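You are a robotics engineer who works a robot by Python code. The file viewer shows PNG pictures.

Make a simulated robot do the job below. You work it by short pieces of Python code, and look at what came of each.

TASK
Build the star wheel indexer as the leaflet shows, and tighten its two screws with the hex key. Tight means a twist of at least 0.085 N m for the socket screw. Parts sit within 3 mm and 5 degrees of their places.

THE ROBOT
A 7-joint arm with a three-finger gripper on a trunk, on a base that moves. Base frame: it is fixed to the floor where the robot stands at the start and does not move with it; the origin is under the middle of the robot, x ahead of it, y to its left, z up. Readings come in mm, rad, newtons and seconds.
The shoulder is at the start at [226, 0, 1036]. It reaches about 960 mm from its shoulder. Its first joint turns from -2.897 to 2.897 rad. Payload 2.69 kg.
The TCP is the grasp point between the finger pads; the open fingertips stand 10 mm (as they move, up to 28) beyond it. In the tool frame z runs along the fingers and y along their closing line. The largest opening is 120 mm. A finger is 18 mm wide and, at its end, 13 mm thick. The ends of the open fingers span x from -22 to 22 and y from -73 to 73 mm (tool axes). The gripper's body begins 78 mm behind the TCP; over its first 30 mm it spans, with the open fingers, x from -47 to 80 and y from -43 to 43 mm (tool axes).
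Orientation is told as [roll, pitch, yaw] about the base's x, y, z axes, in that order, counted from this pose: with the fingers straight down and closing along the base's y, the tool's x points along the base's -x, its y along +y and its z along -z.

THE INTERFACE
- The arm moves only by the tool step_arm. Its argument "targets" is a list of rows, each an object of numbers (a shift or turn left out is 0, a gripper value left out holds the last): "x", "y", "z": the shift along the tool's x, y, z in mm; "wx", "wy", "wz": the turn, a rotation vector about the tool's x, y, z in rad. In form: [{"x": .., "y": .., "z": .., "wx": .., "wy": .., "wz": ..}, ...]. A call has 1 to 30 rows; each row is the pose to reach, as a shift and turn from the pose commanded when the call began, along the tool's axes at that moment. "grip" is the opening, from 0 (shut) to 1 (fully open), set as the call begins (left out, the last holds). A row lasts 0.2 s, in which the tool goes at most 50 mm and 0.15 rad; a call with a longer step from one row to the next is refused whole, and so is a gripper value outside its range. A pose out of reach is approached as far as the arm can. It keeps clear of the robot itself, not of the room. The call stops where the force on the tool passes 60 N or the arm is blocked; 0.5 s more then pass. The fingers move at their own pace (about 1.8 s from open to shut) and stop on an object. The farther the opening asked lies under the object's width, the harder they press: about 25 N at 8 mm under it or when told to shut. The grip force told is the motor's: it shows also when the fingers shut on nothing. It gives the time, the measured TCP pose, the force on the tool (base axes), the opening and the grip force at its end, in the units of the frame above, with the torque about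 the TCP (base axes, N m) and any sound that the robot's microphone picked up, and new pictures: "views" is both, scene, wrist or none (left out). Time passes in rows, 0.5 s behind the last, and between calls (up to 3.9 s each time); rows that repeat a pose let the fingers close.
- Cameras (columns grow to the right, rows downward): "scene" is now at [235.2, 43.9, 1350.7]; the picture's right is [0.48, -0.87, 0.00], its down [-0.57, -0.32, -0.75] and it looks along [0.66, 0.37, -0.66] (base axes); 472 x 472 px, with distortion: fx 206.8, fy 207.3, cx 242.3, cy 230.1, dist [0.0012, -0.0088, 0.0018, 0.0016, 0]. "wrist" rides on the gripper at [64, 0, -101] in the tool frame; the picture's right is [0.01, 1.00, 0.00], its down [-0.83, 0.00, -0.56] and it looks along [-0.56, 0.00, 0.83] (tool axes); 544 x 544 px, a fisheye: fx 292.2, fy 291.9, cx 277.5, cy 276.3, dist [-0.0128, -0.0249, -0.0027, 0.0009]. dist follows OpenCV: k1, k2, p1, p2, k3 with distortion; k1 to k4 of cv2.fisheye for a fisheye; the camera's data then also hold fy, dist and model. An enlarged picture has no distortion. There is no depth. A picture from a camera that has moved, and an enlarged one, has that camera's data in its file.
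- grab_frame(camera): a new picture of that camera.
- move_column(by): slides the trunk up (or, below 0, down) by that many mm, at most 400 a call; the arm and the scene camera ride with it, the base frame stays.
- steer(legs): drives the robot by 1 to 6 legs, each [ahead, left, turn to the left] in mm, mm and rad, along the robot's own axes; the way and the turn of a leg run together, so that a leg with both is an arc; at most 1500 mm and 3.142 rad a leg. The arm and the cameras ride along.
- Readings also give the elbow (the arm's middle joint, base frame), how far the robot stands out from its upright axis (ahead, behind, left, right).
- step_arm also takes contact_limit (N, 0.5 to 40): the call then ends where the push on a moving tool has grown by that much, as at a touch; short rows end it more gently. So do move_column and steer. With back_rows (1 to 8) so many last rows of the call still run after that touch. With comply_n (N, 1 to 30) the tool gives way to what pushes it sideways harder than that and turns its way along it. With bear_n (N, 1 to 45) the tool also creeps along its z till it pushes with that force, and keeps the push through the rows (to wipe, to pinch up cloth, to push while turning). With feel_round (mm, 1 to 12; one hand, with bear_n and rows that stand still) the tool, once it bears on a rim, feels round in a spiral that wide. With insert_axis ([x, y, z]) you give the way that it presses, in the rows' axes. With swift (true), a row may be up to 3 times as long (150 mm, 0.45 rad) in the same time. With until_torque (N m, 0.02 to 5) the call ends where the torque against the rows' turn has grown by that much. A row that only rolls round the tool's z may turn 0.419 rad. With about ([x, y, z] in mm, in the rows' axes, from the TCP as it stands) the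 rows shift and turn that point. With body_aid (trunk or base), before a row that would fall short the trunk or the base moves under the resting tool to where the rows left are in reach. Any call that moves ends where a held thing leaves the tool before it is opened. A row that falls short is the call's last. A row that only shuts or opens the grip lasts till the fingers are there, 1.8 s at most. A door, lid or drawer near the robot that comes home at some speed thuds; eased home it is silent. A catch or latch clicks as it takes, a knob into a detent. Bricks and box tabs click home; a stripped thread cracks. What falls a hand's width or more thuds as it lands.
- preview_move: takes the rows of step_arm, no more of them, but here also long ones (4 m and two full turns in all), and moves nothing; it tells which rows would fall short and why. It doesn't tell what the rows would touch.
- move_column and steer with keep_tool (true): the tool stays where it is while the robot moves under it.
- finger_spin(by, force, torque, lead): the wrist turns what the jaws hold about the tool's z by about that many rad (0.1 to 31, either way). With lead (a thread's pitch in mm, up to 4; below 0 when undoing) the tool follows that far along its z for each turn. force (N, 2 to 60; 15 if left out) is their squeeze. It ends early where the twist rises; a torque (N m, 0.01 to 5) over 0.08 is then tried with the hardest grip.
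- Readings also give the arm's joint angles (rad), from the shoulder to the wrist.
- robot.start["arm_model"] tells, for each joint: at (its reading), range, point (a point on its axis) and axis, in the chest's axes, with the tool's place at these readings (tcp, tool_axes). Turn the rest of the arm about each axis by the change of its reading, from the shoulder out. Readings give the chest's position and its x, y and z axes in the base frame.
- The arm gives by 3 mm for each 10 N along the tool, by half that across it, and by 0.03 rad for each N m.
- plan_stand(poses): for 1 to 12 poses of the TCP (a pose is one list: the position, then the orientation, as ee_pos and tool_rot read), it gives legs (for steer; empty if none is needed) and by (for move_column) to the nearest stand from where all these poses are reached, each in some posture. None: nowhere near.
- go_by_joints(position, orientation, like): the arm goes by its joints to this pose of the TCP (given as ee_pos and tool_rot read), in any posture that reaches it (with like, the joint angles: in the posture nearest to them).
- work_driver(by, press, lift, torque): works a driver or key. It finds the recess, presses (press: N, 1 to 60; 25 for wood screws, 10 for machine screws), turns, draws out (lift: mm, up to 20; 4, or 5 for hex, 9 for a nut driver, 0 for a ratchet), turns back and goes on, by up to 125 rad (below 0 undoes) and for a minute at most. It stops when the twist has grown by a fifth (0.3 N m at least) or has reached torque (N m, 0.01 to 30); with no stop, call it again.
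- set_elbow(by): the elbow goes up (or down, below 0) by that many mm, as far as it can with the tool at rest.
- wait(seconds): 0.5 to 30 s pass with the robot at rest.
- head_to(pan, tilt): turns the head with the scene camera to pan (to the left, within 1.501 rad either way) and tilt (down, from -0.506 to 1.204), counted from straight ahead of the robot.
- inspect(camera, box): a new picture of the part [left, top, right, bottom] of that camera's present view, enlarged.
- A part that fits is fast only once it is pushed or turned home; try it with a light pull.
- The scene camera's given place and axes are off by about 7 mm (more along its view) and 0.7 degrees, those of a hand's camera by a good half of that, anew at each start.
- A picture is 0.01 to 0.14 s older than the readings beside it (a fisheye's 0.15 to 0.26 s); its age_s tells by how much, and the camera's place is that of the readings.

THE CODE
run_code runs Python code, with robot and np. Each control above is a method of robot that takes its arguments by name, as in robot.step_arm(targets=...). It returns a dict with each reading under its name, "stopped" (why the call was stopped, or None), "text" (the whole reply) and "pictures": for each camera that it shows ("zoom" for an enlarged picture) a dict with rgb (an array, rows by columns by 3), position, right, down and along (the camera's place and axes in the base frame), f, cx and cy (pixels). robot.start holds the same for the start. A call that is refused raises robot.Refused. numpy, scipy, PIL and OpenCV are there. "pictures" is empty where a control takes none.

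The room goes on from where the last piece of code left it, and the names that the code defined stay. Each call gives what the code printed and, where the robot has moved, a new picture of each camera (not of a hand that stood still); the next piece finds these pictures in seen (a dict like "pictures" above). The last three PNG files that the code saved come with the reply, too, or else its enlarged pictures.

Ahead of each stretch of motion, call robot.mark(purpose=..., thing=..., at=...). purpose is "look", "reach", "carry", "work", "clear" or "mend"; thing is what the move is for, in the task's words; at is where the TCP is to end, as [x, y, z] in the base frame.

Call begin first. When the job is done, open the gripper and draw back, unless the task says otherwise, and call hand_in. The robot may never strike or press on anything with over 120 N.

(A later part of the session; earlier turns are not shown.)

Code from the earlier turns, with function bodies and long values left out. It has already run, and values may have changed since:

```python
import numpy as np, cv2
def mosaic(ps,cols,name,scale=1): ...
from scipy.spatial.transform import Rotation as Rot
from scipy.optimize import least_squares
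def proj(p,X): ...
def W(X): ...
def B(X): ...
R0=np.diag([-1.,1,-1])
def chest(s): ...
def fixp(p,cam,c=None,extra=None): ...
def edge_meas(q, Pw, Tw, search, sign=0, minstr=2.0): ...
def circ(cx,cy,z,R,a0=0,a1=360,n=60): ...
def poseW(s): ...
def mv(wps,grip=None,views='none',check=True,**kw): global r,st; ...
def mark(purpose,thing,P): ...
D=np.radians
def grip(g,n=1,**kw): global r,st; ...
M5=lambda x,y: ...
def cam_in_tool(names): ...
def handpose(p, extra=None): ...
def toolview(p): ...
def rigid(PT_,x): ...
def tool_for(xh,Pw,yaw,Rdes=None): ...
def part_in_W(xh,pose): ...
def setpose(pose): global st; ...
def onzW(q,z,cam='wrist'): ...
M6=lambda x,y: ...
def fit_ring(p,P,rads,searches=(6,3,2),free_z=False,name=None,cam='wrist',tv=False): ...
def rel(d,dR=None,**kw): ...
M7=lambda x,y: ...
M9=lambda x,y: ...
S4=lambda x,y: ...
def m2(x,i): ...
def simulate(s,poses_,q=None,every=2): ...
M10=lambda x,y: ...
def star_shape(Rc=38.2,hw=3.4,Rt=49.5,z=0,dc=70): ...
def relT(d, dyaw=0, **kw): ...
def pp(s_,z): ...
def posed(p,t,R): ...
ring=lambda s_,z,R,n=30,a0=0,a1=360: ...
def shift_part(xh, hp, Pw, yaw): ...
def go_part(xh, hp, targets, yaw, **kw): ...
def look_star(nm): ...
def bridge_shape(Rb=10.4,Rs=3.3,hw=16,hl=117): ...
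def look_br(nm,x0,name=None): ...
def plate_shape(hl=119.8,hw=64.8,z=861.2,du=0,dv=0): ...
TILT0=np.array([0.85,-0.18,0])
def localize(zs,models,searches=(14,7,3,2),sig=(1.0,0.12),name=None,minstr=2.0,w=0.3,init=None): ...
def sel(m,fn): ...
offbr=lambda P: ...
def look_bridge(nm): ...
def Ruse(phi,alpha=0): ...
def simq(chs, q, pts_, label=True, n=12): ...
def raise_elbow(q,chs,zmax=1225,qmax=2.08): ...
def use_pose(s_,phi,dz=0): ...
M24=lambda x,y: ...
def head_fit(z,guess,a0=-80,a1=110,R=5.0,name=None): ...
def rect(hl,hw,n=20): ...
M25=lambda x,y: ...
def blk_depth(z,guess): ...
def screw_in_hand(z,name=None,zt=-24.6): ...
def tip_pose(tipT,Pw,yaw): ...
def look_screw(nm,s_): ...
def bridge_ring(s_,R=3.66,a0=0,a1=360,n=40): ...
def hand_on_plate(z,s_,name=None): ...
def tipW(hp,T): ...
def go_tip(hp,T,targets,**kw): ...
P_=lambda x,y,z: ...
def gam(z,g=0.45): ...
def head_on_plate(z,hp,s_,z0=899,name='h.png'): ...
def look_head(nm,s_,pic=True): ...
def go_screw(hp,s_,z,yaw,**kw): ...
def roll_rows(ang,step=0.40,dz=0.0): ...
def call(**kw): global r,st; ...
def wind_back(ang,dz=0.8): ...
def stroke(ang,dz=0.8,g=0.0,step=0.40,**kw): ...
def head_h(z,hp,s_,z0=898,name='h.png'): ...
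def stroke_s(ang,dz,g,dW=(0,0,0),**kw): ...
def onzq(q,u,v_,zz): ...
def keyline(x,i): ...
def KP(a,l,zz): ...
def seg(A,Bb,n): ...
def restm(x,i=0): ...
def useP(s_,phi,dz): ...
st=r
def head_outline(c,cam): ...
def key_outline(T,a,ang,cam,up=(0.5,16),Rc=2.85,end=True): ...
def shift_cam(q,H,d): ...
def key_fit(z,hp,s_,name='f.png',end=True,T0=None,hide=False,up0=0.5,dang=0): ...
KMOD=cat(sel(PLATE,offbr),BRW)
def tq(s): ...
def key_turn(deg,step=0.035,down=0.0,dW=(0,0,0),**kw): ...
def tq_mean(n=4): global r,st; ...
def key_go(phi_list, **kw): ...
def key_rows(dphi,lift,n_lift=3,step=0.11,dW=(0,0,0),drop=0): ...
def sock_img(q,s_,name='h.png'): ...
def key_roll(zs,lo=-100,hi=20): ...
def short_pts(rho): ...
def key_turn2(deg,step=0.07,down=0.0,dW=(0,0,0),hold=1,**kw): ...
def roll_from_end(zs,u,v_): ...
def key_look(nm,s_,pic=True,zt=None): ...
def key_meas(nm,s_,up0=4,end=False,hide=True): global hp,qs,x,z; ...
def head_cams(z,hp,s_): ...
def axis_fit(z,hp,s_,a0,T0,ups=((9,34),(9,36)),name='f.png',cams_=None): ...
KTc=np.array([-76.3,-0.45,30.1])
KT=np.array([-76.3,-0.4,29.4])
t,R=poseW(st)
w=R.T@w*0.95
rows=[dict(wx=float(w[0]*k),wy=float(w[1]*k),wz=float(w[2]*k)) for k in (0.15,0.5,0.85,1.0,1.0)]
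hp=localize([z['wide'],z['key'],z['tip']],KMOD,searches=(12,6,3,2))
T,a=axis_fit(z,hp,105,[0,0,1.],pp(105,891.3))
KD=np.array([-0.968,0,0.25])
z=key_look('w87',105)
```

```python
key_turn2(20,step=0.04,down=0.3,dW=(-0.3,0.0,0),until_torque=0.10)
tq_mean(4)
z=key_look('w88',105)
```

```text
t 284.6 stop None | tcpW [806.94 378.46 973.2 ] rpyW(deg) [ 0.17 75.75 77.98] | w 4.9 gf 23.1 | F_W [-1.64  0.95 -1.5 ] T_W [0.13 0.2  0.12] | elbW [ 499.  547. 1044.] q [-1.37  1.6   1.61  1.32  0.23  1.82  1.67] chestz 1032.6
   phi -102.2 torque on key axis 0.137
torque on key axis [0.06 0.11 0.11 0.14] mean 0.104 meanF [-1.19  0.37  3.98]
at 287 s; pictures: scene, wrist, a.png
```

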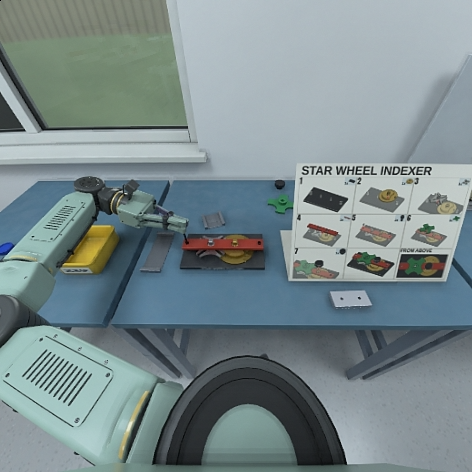

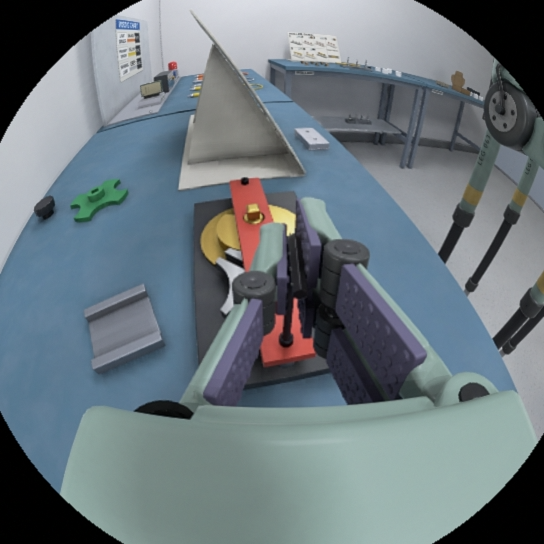

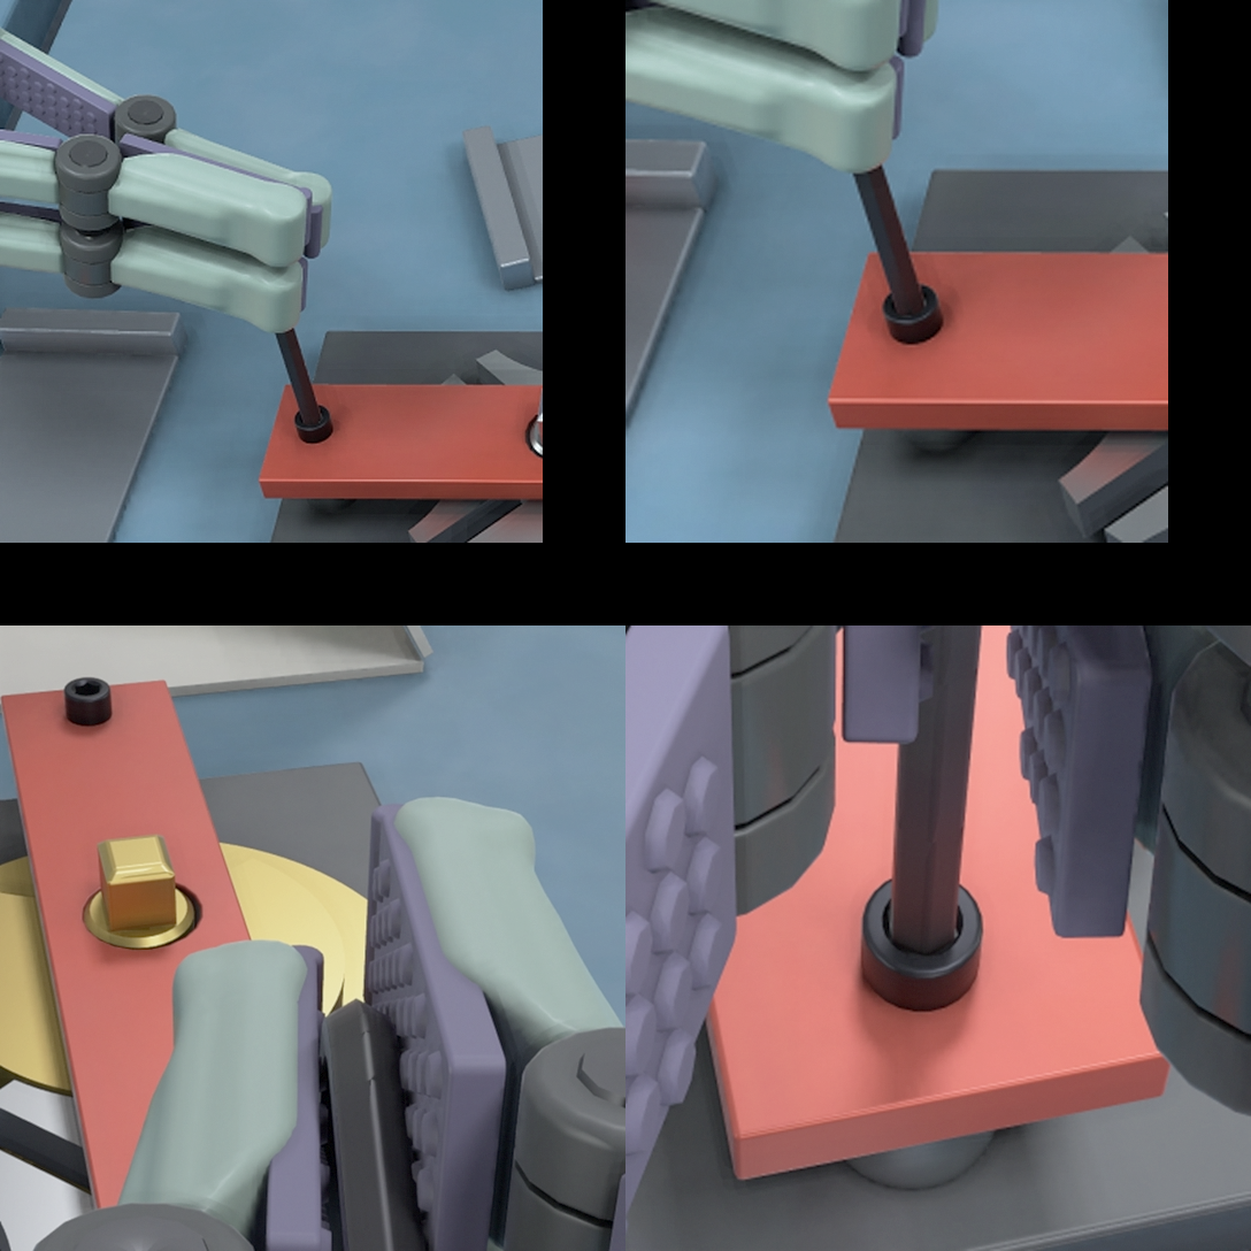

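```python
key_turn2(8,step=0.04,down=-0.2,dW=(-0.15,0.0,0),until_torque=0.10)
tq_mean(5)
z=key_look('w89',105,pic=False); mosaic([gam(z['short'],0.7),gam(z['tip'],0.7)],2,'a.png',1.1)
qn=np.array(st['joint angles']); chs=W(chest(st)[0]); AL2=np.arcsin(0.25)
def useP(s_,phi,dz): 
    R=Ruse(D(phi),AL2); return pp(s_,891.3+dz)-R@KT,R
q=simq(chs,qn,[('up',*useP(105,-108,25)),('R',*useP(-105,-38,20)),('Rin',*useP(-105,-38,0)),('Rt1',*useP(-105,-80,0)),('Rt2',*useP(-105,-125,0)),('Rt3',*useP(-105,-140,0))])
q=simq(chs,qn,[('up',*useP(105,-108,25)),('R',*useP(-105,-50,20))])
```

```text
t 288.3 stop None | tcpW [807.42 377.85 973.9 ] rpyW(deg) [-0.29 75.69 69.61] | w 4.4 gf 23.0 | F_W [ 1.25 -0.36  7.7 ] T_W [ 0.09 -0.01  0.16] | elbW [ 532.  538. 1039.] q [-1.28  1.59  1.61  1.23  0.25  1.96  1.71] chestz 1032.6
   phi -110.1 torque on key axis 0.147
torque on key axis [0.14 0.16 0.14 0.11 0.11] mean 0.132 meanF [0.25 0.72 6.98]
  up       [-1.3   1.63  1.59  1.25  0.21  1.93  1.66] elb [ 522.  537. 1053.] wr [ 879.  593. 1056.] leaf [375 503 296] err 0.0 q6min 1.93
  R        [-1.77  1.93  1.58  2.57  0.15 -0.18  1.21] elb [ 362.  538. 1157.] wr [ 635.  323. 1057.] leaf [375 289  83] err 65.0 q6min 0.04
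  Rin      [-1.74  1.88  1.66  2.57  0.19 -0.21  1.24] elb [ 369.  544. 1140.] wr [ 635.  324. 1035.] leaf [375 284  83] err 67.0 q6min 0.18
  Rt1      [-1.53  1.63  1.61  2.11  0.25  0.83  1.42] elb [ 443.  557. 1053.] wr [ 764.  391. 1031.] leaf [375 283  85] err 30.6 q6min 0.01
  Rt2      [-1.03  1.59  1.59  1.53  0.24  1.68  1.62] elb [ 607.  491. 1039.] wr [ 941.  352. 1031.] leaf [365 295  90] err 0.0 q6min 0.91
  Rt3      [-0.86  1.59  1.6   1.36  0.25  1.93  1.69] elb [ 653.  451. 1039.] wr [ 987.  310. 1031.] leaf [345 278  91] err 0.0 q6min 1.7
  up       [-1.3   1.63  1.59  1.25  0.21  1.93  1.66] elb [ 522.  537. 1053.] wr [ 879.  593. 1056.] leaf [375 503 296] err 0.0 q6min 1.93
  R        [-1.75  1.82  1.59  2.5   0.19  0.14  1.27] elb [ 367.  550. 1121.] wr [ 652.  339. 1051.] leaf [375 294  84] err 0.0 q6min 0.14
at 291 s; pictures: scene, wrist, a.png
```

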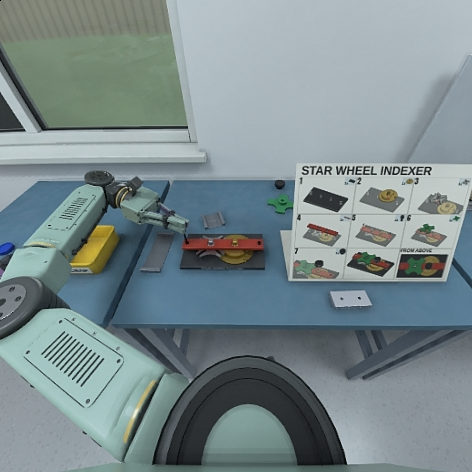

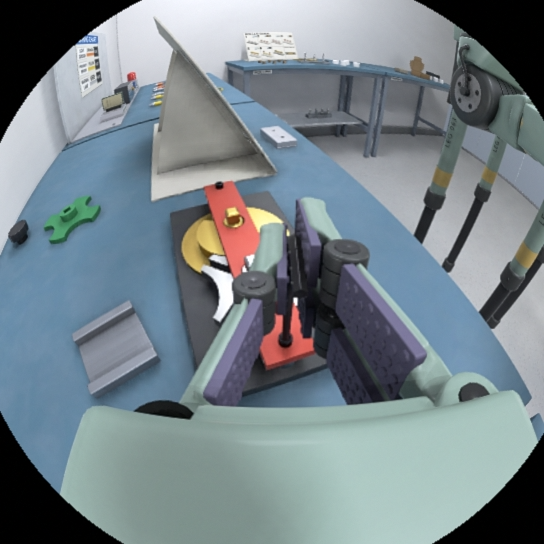

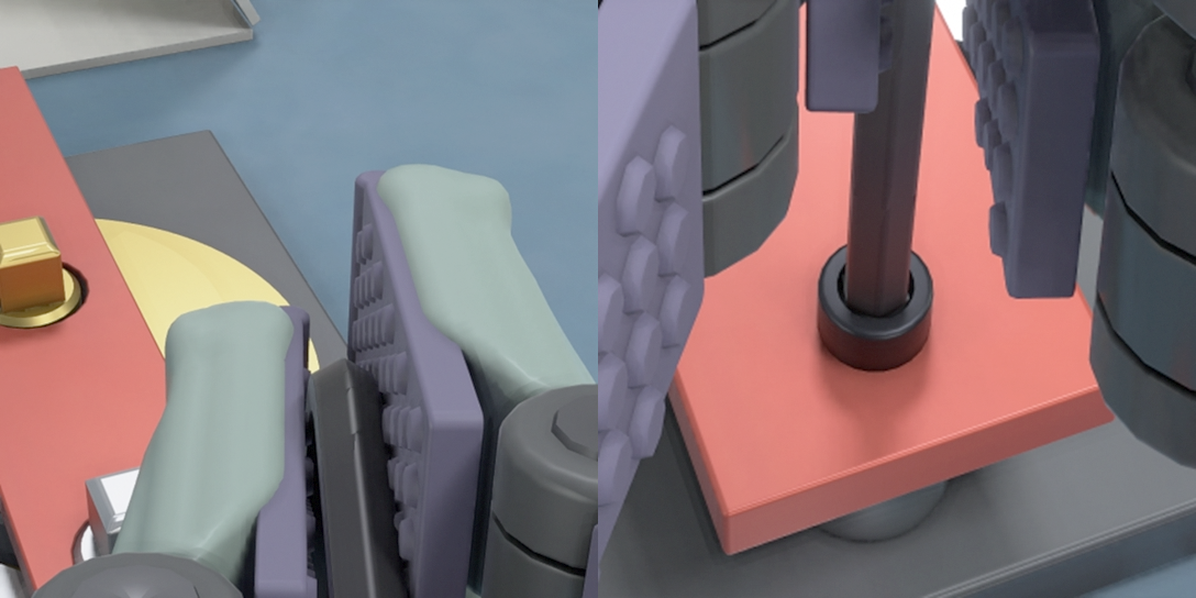

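```python
mark('clear','left socket screw',poseW(st)[0]+[0,0,10])
t,R=poseW(st); ax=R.T@np.array([0,0,1.]); up=R.T@np.array([0,0,1.])
rows=[]
for a_,h_ in ((2.5,0.2),(7,0.7),(10,1.2),(10.5,4),(10.5,9)):
    w=ax*D(a_); s_=up*h_; rows.append(dict(x=float(s_[0]),y=float(s_[1]),z=float(s_[2]),wx=float(w[0]),wy=float(w[1]),wz=float(w[2])))
call(targets=rows,about=[float(v_) for v_ in KT])
z=key_look('w90',105,pic=False); mosaic([gam(z['short'],0.7),gam(z['tip'],0.7)],2,'a.png',1.1)
```

```text
t 292.9 stop None | tcpW [804.95 377.24 982.6 ] rpyW(deg) [-1.15 75.34 79.01] | w 4.4 gf 22.7 | F_W [0.51 0.51 0.2 ] T_W [-0.01  0.   -0.02] | elbW [ 485.  549. 1051.] q [-1.41  1.62  1.6   1.36  0.21  1.78  1.65] chestz 1030.0
at 293 s; pictures: scene, wrist, a.png
```

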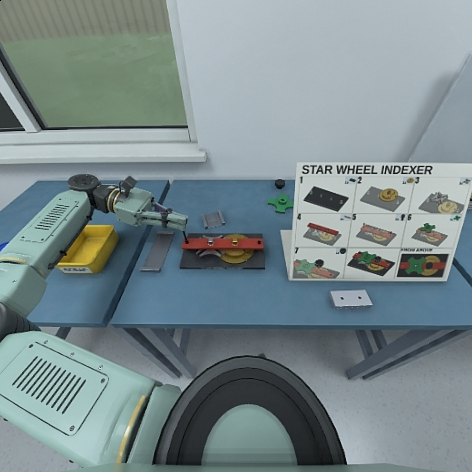

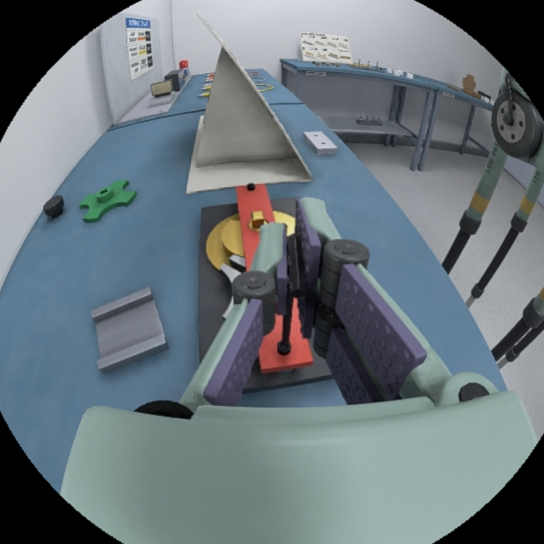

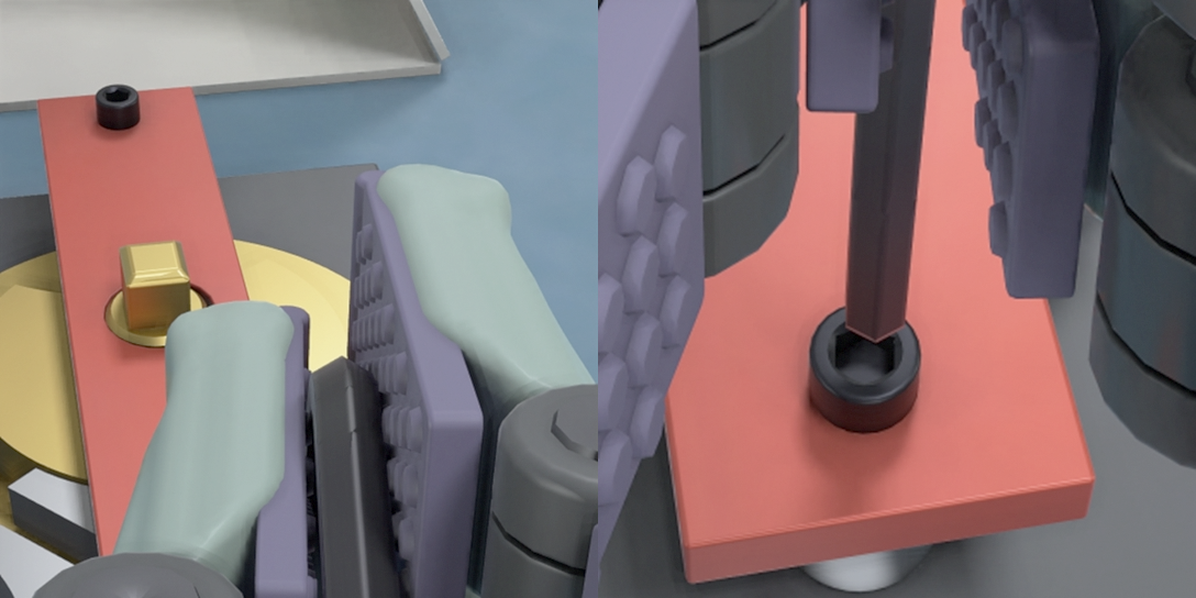

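```python
hp=localize([z['wide'],z['key'],z['tip']],KMOD,searches=(12,6,3,2))
x,qs=key_fit(z,hp,105,hide=True,end=False,up0=4,T0=hp[0]+hp[1]@KTc,dang=30)
t,R=poseW(st); phi=np.degrees(np.arctan2(R[1,2],R[0,2])); dp=-98-phi
d=pp(-105,906.5)-x
mark('carry','hex key',useP(-105,-98,0)[0])
mv(key_go([([0,-8,917-x[2]],0),([d[0],d[1]+12,917-x[2]],dp),(d,dp)]),vmax=32,acc=12,blend=12,hold=1)
z=key_look('w91',-105)
hp=localize([z['wide'],z['key'],z['tip']],KMOD,searches=(12,6,3,2),name='l.png')
```

```text
loc [-0.6   0.86  1.57  0.51 -0.44  0.7 ] median px 0.63 354
  cam shift [-1.07  0.48] 0.5
  cam shift [ 0.38 -1.24] 0.12
fit [805.38 367.32 903.04] median err px 0.48 n 49
tip - head [-0.76 -0.3   7.94] | by hand pose [-1.82  1.3   8.12] | axis [-0.01 -0.01  1.  ] corner deg 19.879152485930234
t 295.6 stop None | tcpW [805.45 167.44 988.8 ] rpyW(deg) [-0.74 75.57 81.13] | w 4.4 gf 23.0 | F_W [-0.18 -0.37 -0.8 ] T_W [0.03 0.01 0.01] | elbW [ 508.  541. 1060.] q [-1.34  1.64  1.59  1.87  0.19  1.19  1.51] chestz 1034.7
loc [ 3.43 -2.61 -8.62  0.15  1.56  0.06] median px 0.58 122
at 296 s; pictures: scene, wrist, f.png, a.png, l.png
```

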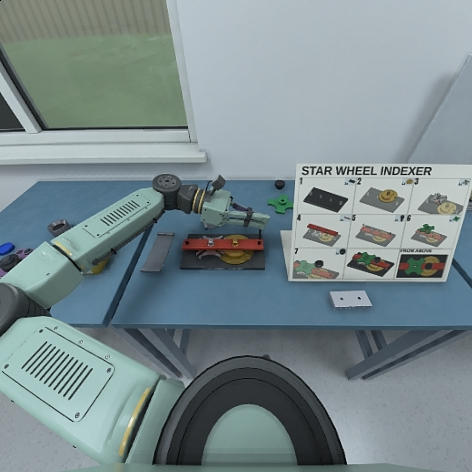

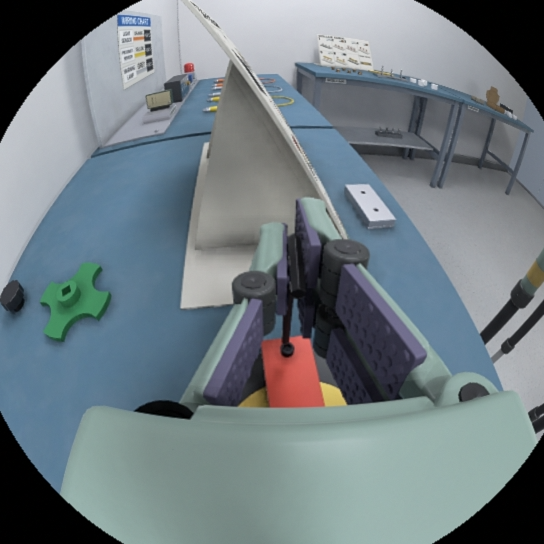

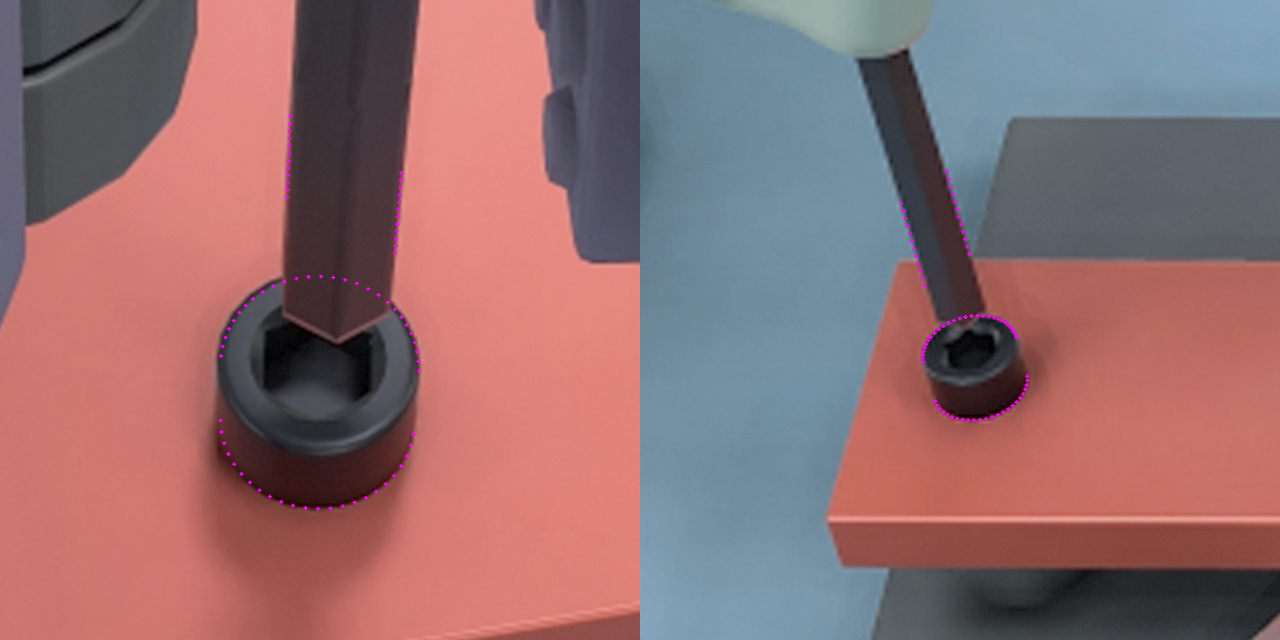

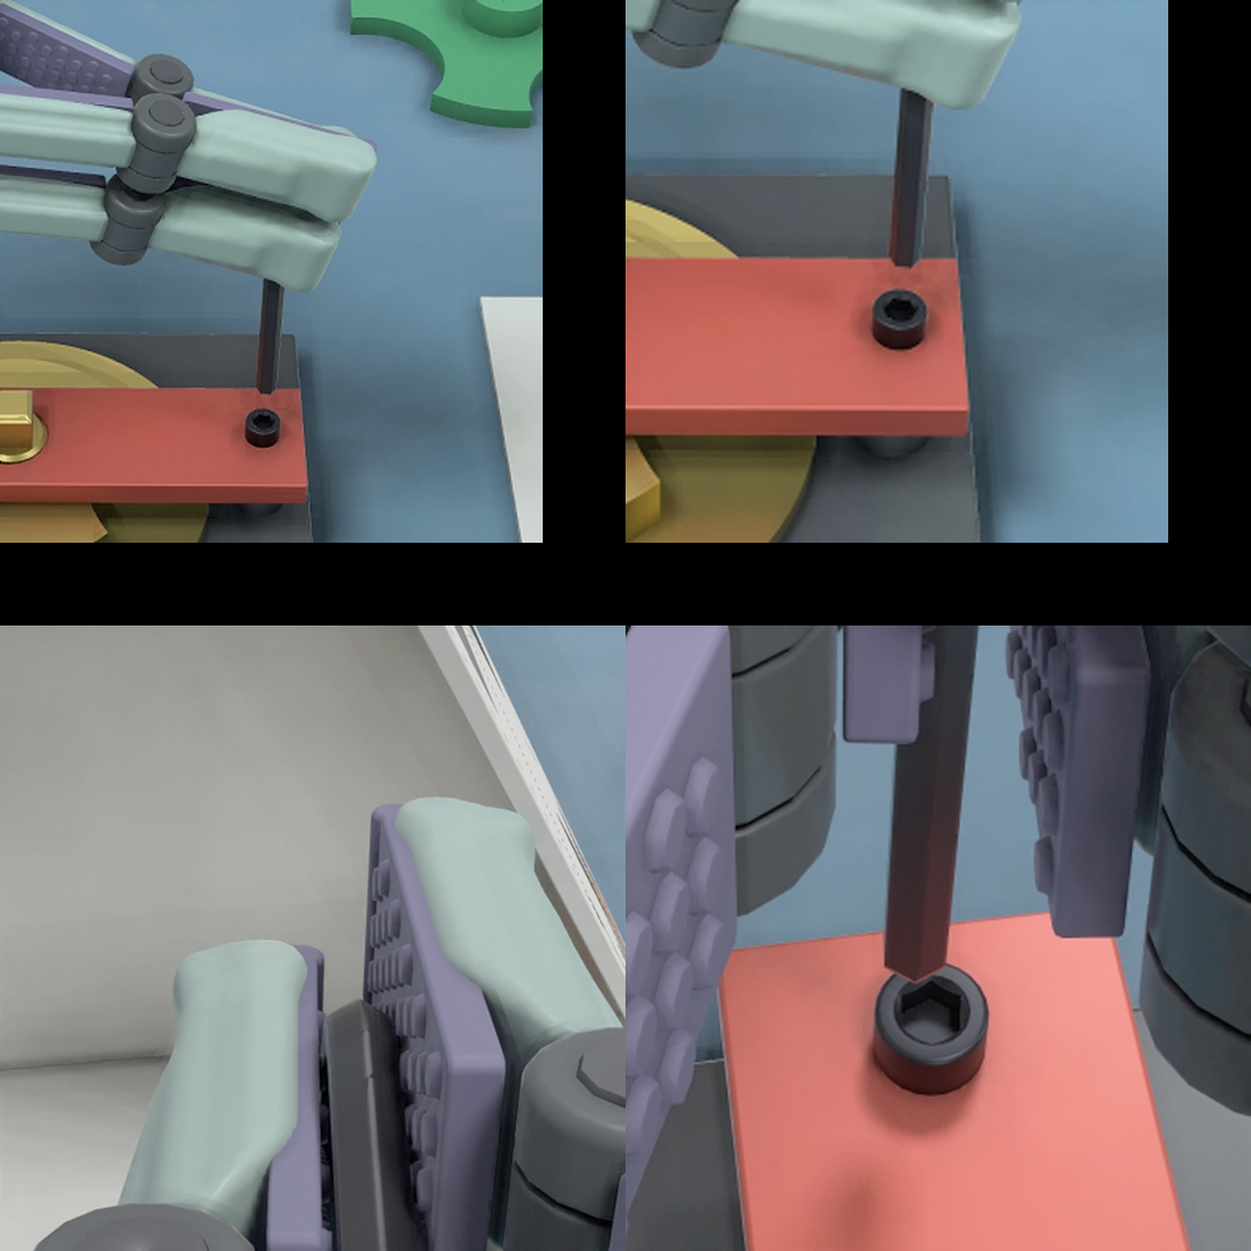

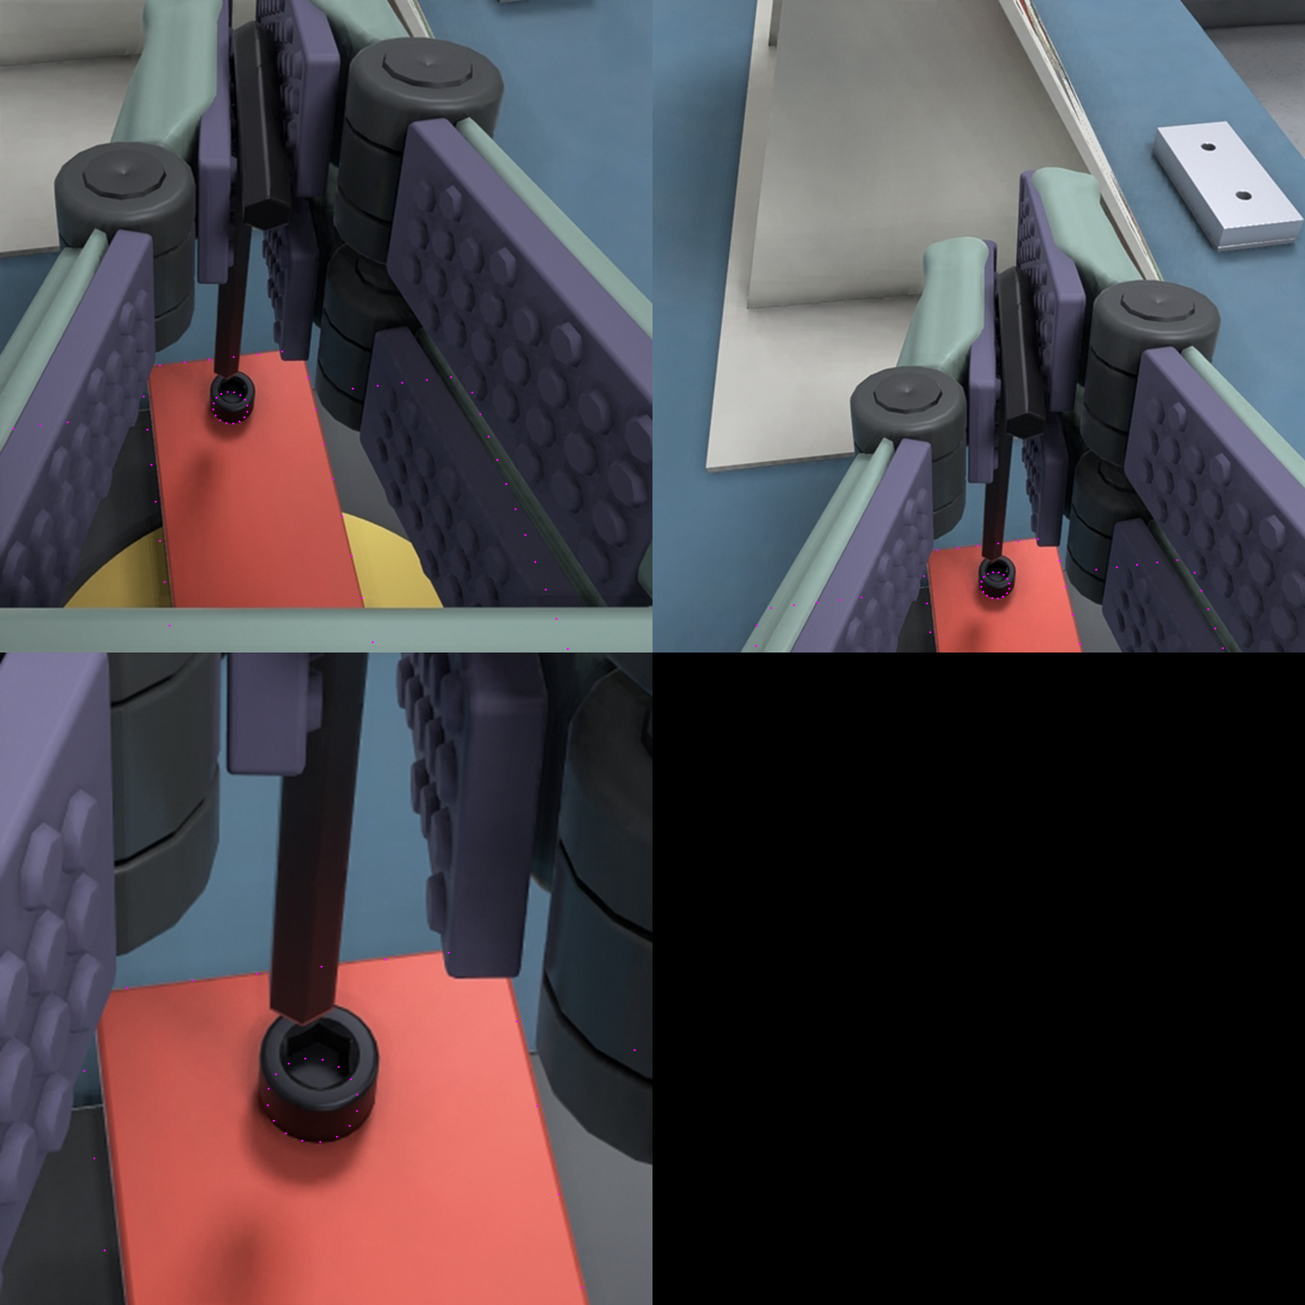

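```python
def hp_read(p):
    t0,R_=handpose(p); return t0,R_@R0.T@Rot.from_rotvec(np.radians(TILT0)).as_matrix()@R0
def key_meas(nm,s_,up0=4,end=False,hide=True,T0=None,new=True):
    global z,hp,x,qs
    if new: z=key_look(nm,s_,pic=False)
    hp=hp_read(z['tip']); qq=head_cams(z,hp,s_); q_=posed(z['tip'],*hp); hp=(hp[0]+W(qq[0]['position'])-W(q_['position']),hp[1])
    x,qs=key_fit(z,hp,s_,hide=hide,end=end,up0=up0,T0=hp[0]+hp[1]@KTc if T0 is None else T0,dang=30)
key_meas('w91',-105,up0=2,end=True,new=False); sock_img(qs[0],-105)
```

```text
cam shift [-1.43 -0.84] 0.72
  cam shift [ 0.04 -1.29] 0.13
  cam shift [0.02 0.  ] 0.54
  cam shift [ 0.04 -1.29] 0.13
fit [806.11 157.57 912.56] median err px 0.82 n 68
tip - head [ 0.89 -0.05 17.46] | by hand pose [ 0.42 -0.84 13.75] | axis [ 0. -0.  1.] corner deg 21.00662997363031
at 296 s; pictures: f.png, h.png
```

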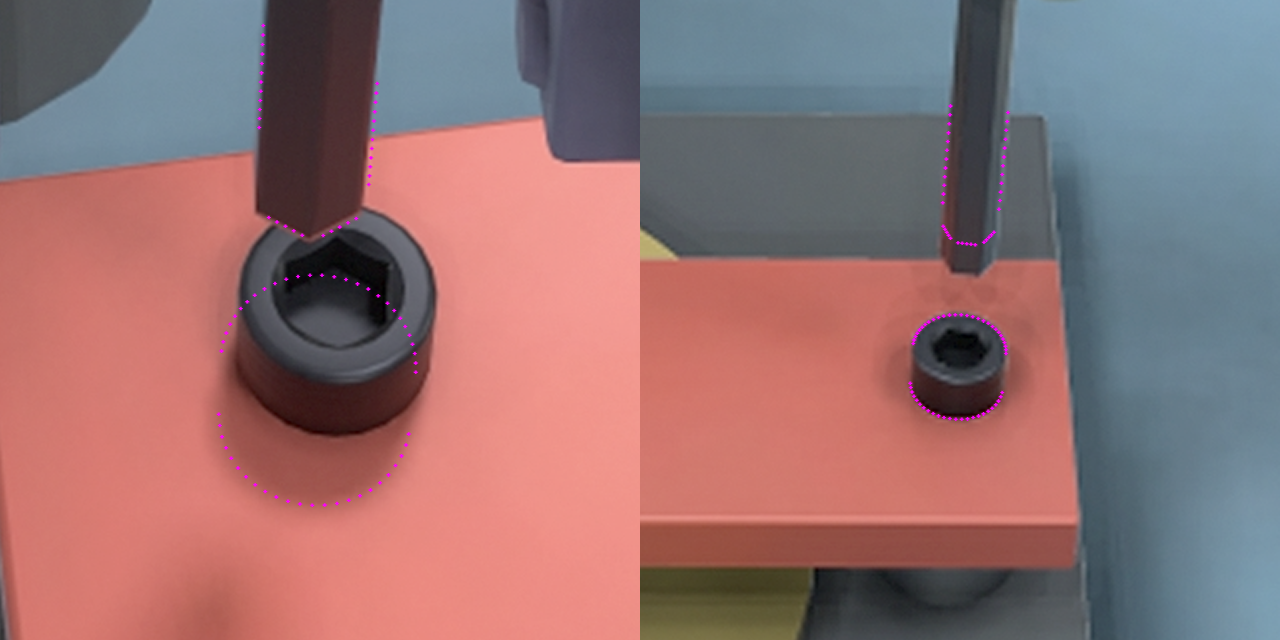

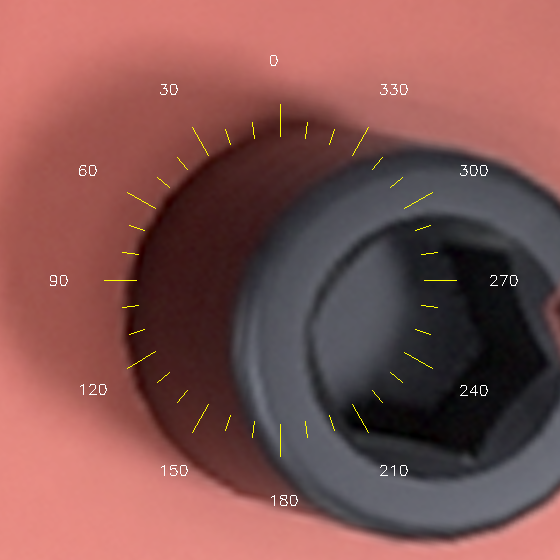

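```python
def coarse(q,H):
    cam=W(q['position']); P=np.vstack([circ(H[0],H[1],894.7,4.8,0,360,36)[0],circ(H[0],H[1],889.25,4.8,0,360,36)[0]])
    uv=proj(q,B(P)); hull=cv2.convexHull(uv.astype(np.float32)); Rr=np.asarray(q['rgb']).astype(np.float32)[...,0]
    x0,y0=np.floor(uv.min(0)-8).astype(int); x1,y1=np.ceil(uv.max(0)+8).astype(int)
    m=np.zeros((y1-y0,x1-x0),np.uint8); cv2.fillConvexPoly(m,np.round(hull[:,0]-[x0,y0]).astype(np.int32),1)
    k=np.ones((11,11),np.uint8); inn=(m-cv2.erode(m,k)).astype(np.float32); out=(cv2.dilate(m,k)-m).astype(np.float32)
    sc=cv2.matchTemplate(Rr,out/out.sum()-inn/inn.sum(),cv2.TM_CCORR); mask=np.zeros_like(sc); mask[max(0,y0-70):y0+70,max(0,x0-70):x0+70]=1
    j,i=np.unravel_index(np.argmax(sc*mask),sc.shape); dist=(B(H)-np.asarray(q['position']))@np.asarray(q['along'])
    return -np.array([i-x0,j-y0])*dist/q['f']
def head_cams(z,hp,s_):
    H=pp(s_,895.1); out=[]
    for q in [posed(gam(z['tip'],0.7),*hp),fixp(gam(z['scene'],0.7),'scene')]:
        M=head_outline(H,W(q['position'])); M=(np.delete(M[0],range(14,30),0),np.delete(M[1],range(14,30),0)); d=coarse(q,H)
        for srch in (6,4,2.5):
            m=edge_meas(shift_cam(q,H,d),*M,srch)
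            s=least_squares(lambda dd:((proj(shift_cam(q,H,dd),B(M[0]))-m[0])*m[1]).sum(1)[m[2]],d,loss='cauchy',f_scale=max(0.7,srch/5)); d=s.x
        out.append(shift_cam(q,H,d)); print('  cam shift',d,np.median(np.abs(s.fun)).round(2))
    return out
key_meas('w91',-105,up0=2,end=True,new=False); sock_img(qs[0],-105); print('tip in tool',(x-hp[0])@hp[1])
```

```text
cam shift [-2.43  2.56] 0.35
  cam shift [ 0.04 -1.29] 0.12
  cam shift [ 0.   -0.01] 0.36
  cam shift [ 0.04 -1.29] 0.13
fit [807.04 157.67 906.47] median err px 0.71 n 73
tip - head [ 1.81  0.05 11.37] | by hand pose [ 1.76  1.52 11.48] | axis [ 0. -0.  1.] corner deg 21.00662997363031
tip in tool [-76.04  -0.68  30.83]
at 296 s; pictures: f.png, h.png
```

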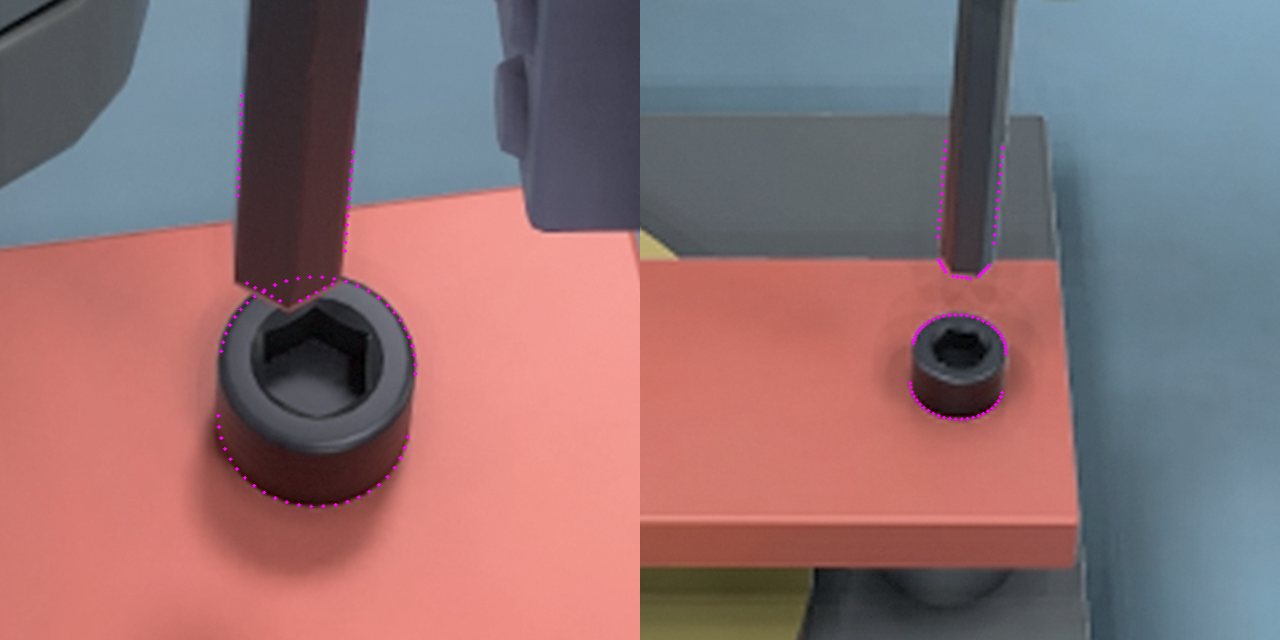

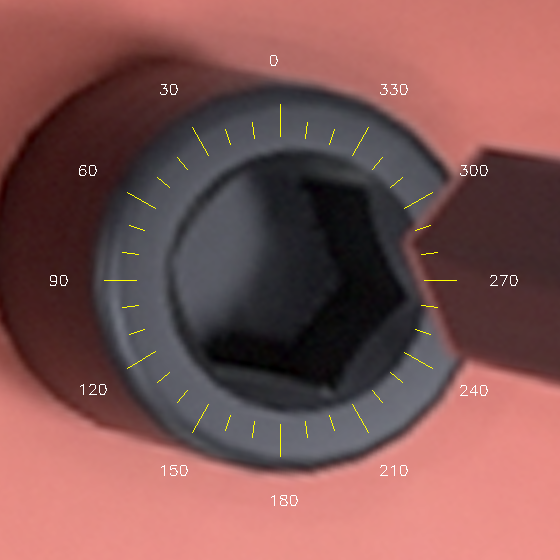

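```python
KTc=(x-hp[0])@hp[1]
mark('work','right socket screw',useP(-105,-98,0)[0])
d=pp(-105,896.6)-x
mv(key_go([([d[0],d[1],d[2]*0.6],0),(d,0)]),vmax=4,acc=3,blend=2,hold=1,check=False)
key_meas('w92',-105,up0=4)
```

```text
t 296.6 stop None | tcpW [803.65 167.61 977.3 ] rpyW(deg) [-0.74 75.63 81.3 ] | w 4.4 gf 23.3 | F_W [-0.44 -0.62  0.5 ] T_W [ 0.02  0.01 -0.02] | elbW [ 506.  544. 1050.] q [-1.35  1.62  1.6   1.88  0.21  1.18  1.52] chestz 1034.7
  cam shift [-0.94  1.37] 0.34
  cam shift [ 0.01 -1.31] 0.25
  cam shift [0. 0.] 0.33
  cam shift [ 0.01 -1.31] 0.25
fit [803.95 157.29 895.51] median err px 0.51 n 49
tip - head [-1.28 -0.33  0.41] | by hand pose [-1.51  0.48  0.52] | axis [ 0. -0.  1.] corner deg 21.101459574219803
at 297 s; pictures: scene, wrist, f.png
```

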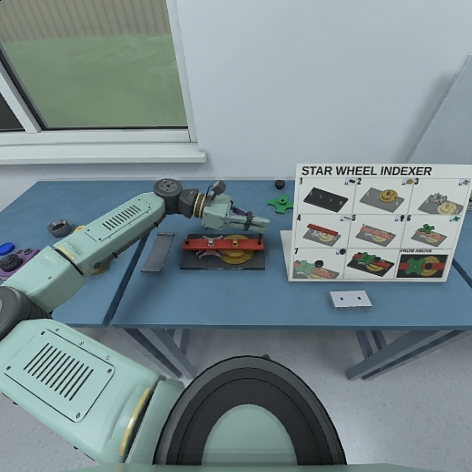

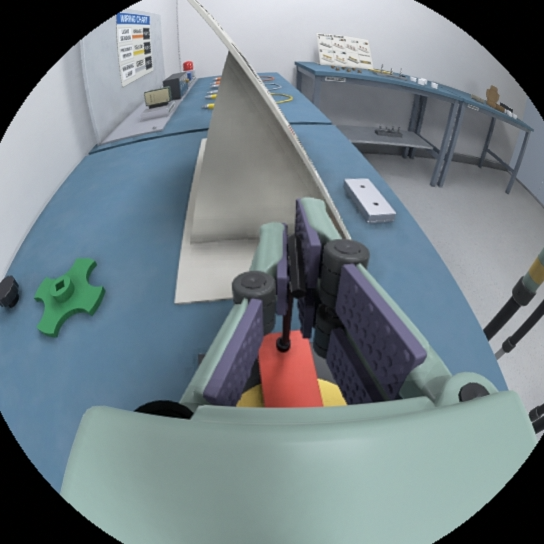

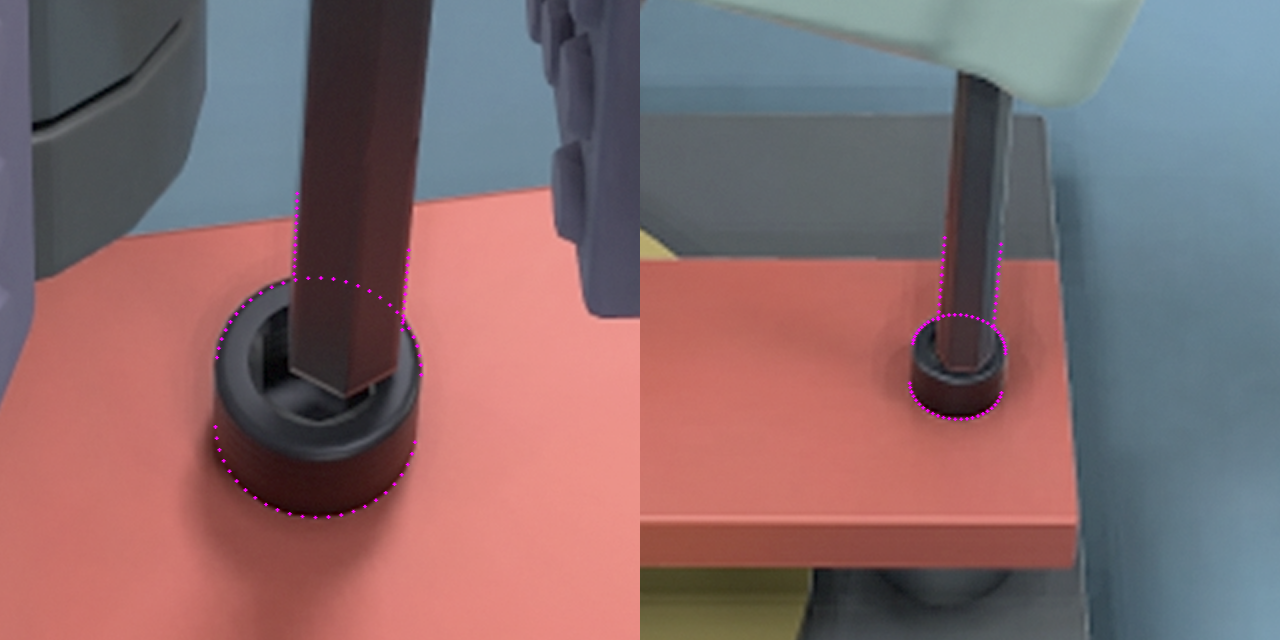

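```python
rel((1.15,0.3,0.2),vmax=1,acc=1,hold=1,check=False)
key_meas('w93',-105,up0=4)
```

```text
t 297.5 stop None | tcpW [803.51 167.95 977.  ] rpyW(deg) [-0.74 75.63 81.3 ] | w 4.4 gf 23.2 | F_W [-0.55 -0.7   0.1 ] T_W [0.02 0.02 0.02] | elbW [ 505.  542. 1052.] q [-1.34  1.62  1.6   1.88  0.21  1.18  1.52] chestz 1034.7
  cam shift [-2.18  1.44] 0.37
  cam shift [-0.07 -1.36] 0.22
  cam shift [-0.  0.] 0.35
  cam shift [-0.06 -1.36] 0.22
fit [805.13 157.23 894.76] median err px 0.51 n 49
tip - head [-0.09 -0.39 -0.34] | by hand pose [-0.33  0.52 -0.23] | axis [-0. -0.  1.] corner deg 21.08558745204803
at 298 s; pictures: scene, wrist, f.png
```

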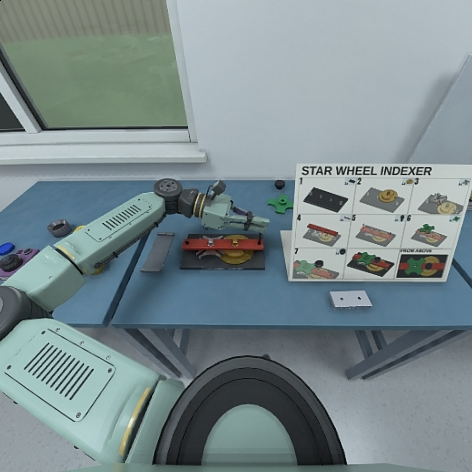

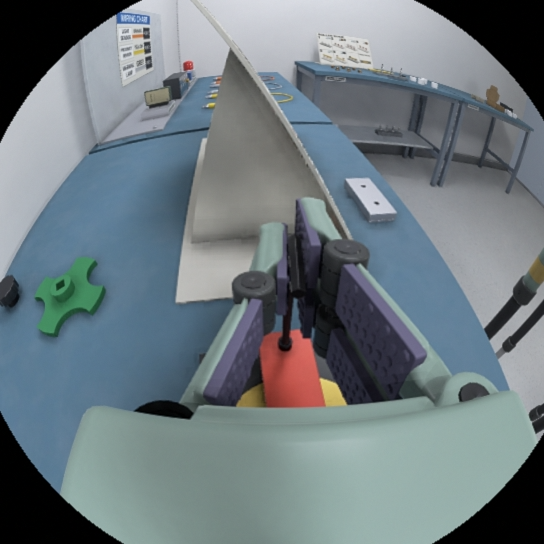

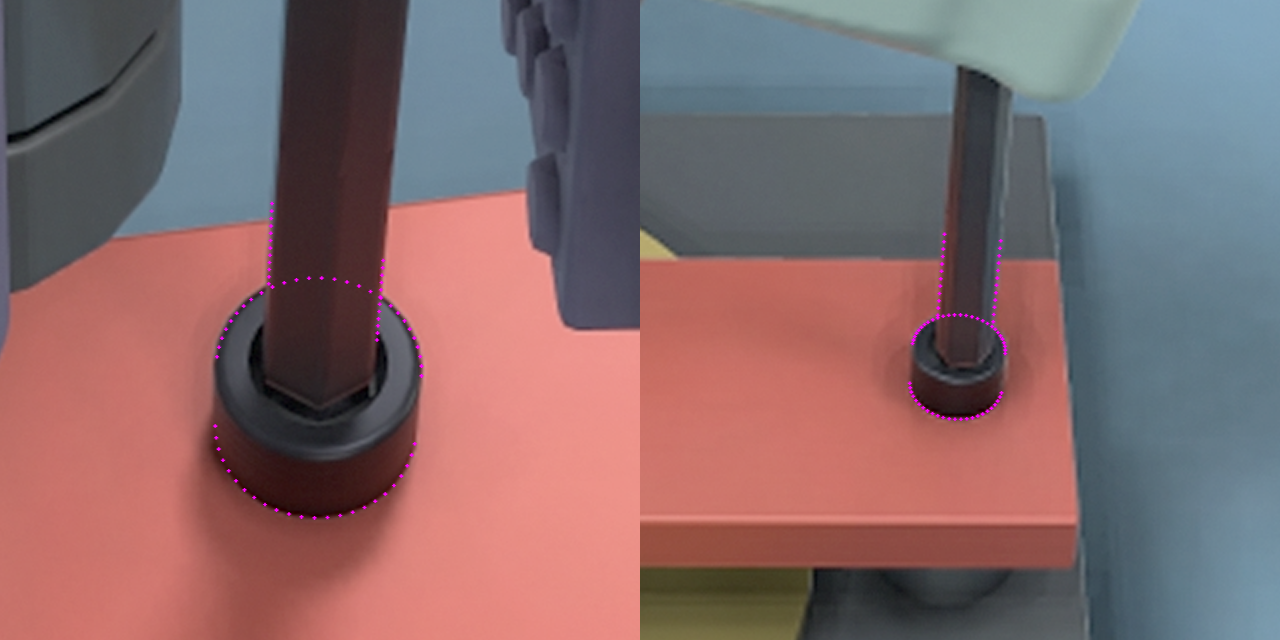

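```python
t,R=poseW(st)
mv([(t+[0.05,0.35,-0.4],R),(t+[0.05,0.35,-6.0],R)],vmax=1.0,acc=2,blend=0.3,contact_limit=3,check=False)
key_meas('w94',-105,up0=8)
```

```text
t 299.6 stop stopped in row 7: the force on the tool changed by as much as was asked; the commanded pose now lies on the row's line, as far along as the tool got | tcpW [803.66 167.2  972.7 ] rpyW(deg) [-1.03 75.69 81.07] | w 4.4 gf 22.6 | F_W [-0.71 -0.98  0.5 ] T_W [-0.06 -0.05 -0.02] | elbW [ 508.  542. 1050.] q [-1.35  1.62  1.61  1.88  0.22  1.19  1.53] chestz 1034.6
  >> ["stopped in row 7: the force on the tool changed by as much as was asked; the commanded pose now lies on the row's line, as far along as the tool got"]
  cam shift [-1.64  1.17] 0.46
  cam shift [-0.   -1.32] 0.24
  cam shift [0. 0.] 0.35
  cam shift [-0.   -1.32] 0.22
fit [805.13 157.82 891.66] median err px 0.32 n 49
tip - head [-0.09  0.2  -3.44] | by hand pose [-0.36  1.34 -3.34] | axis [-0. -0.  1.] corner deg 21.08552301419087
at 300 s; pictures: scene, wrist, f.png
```

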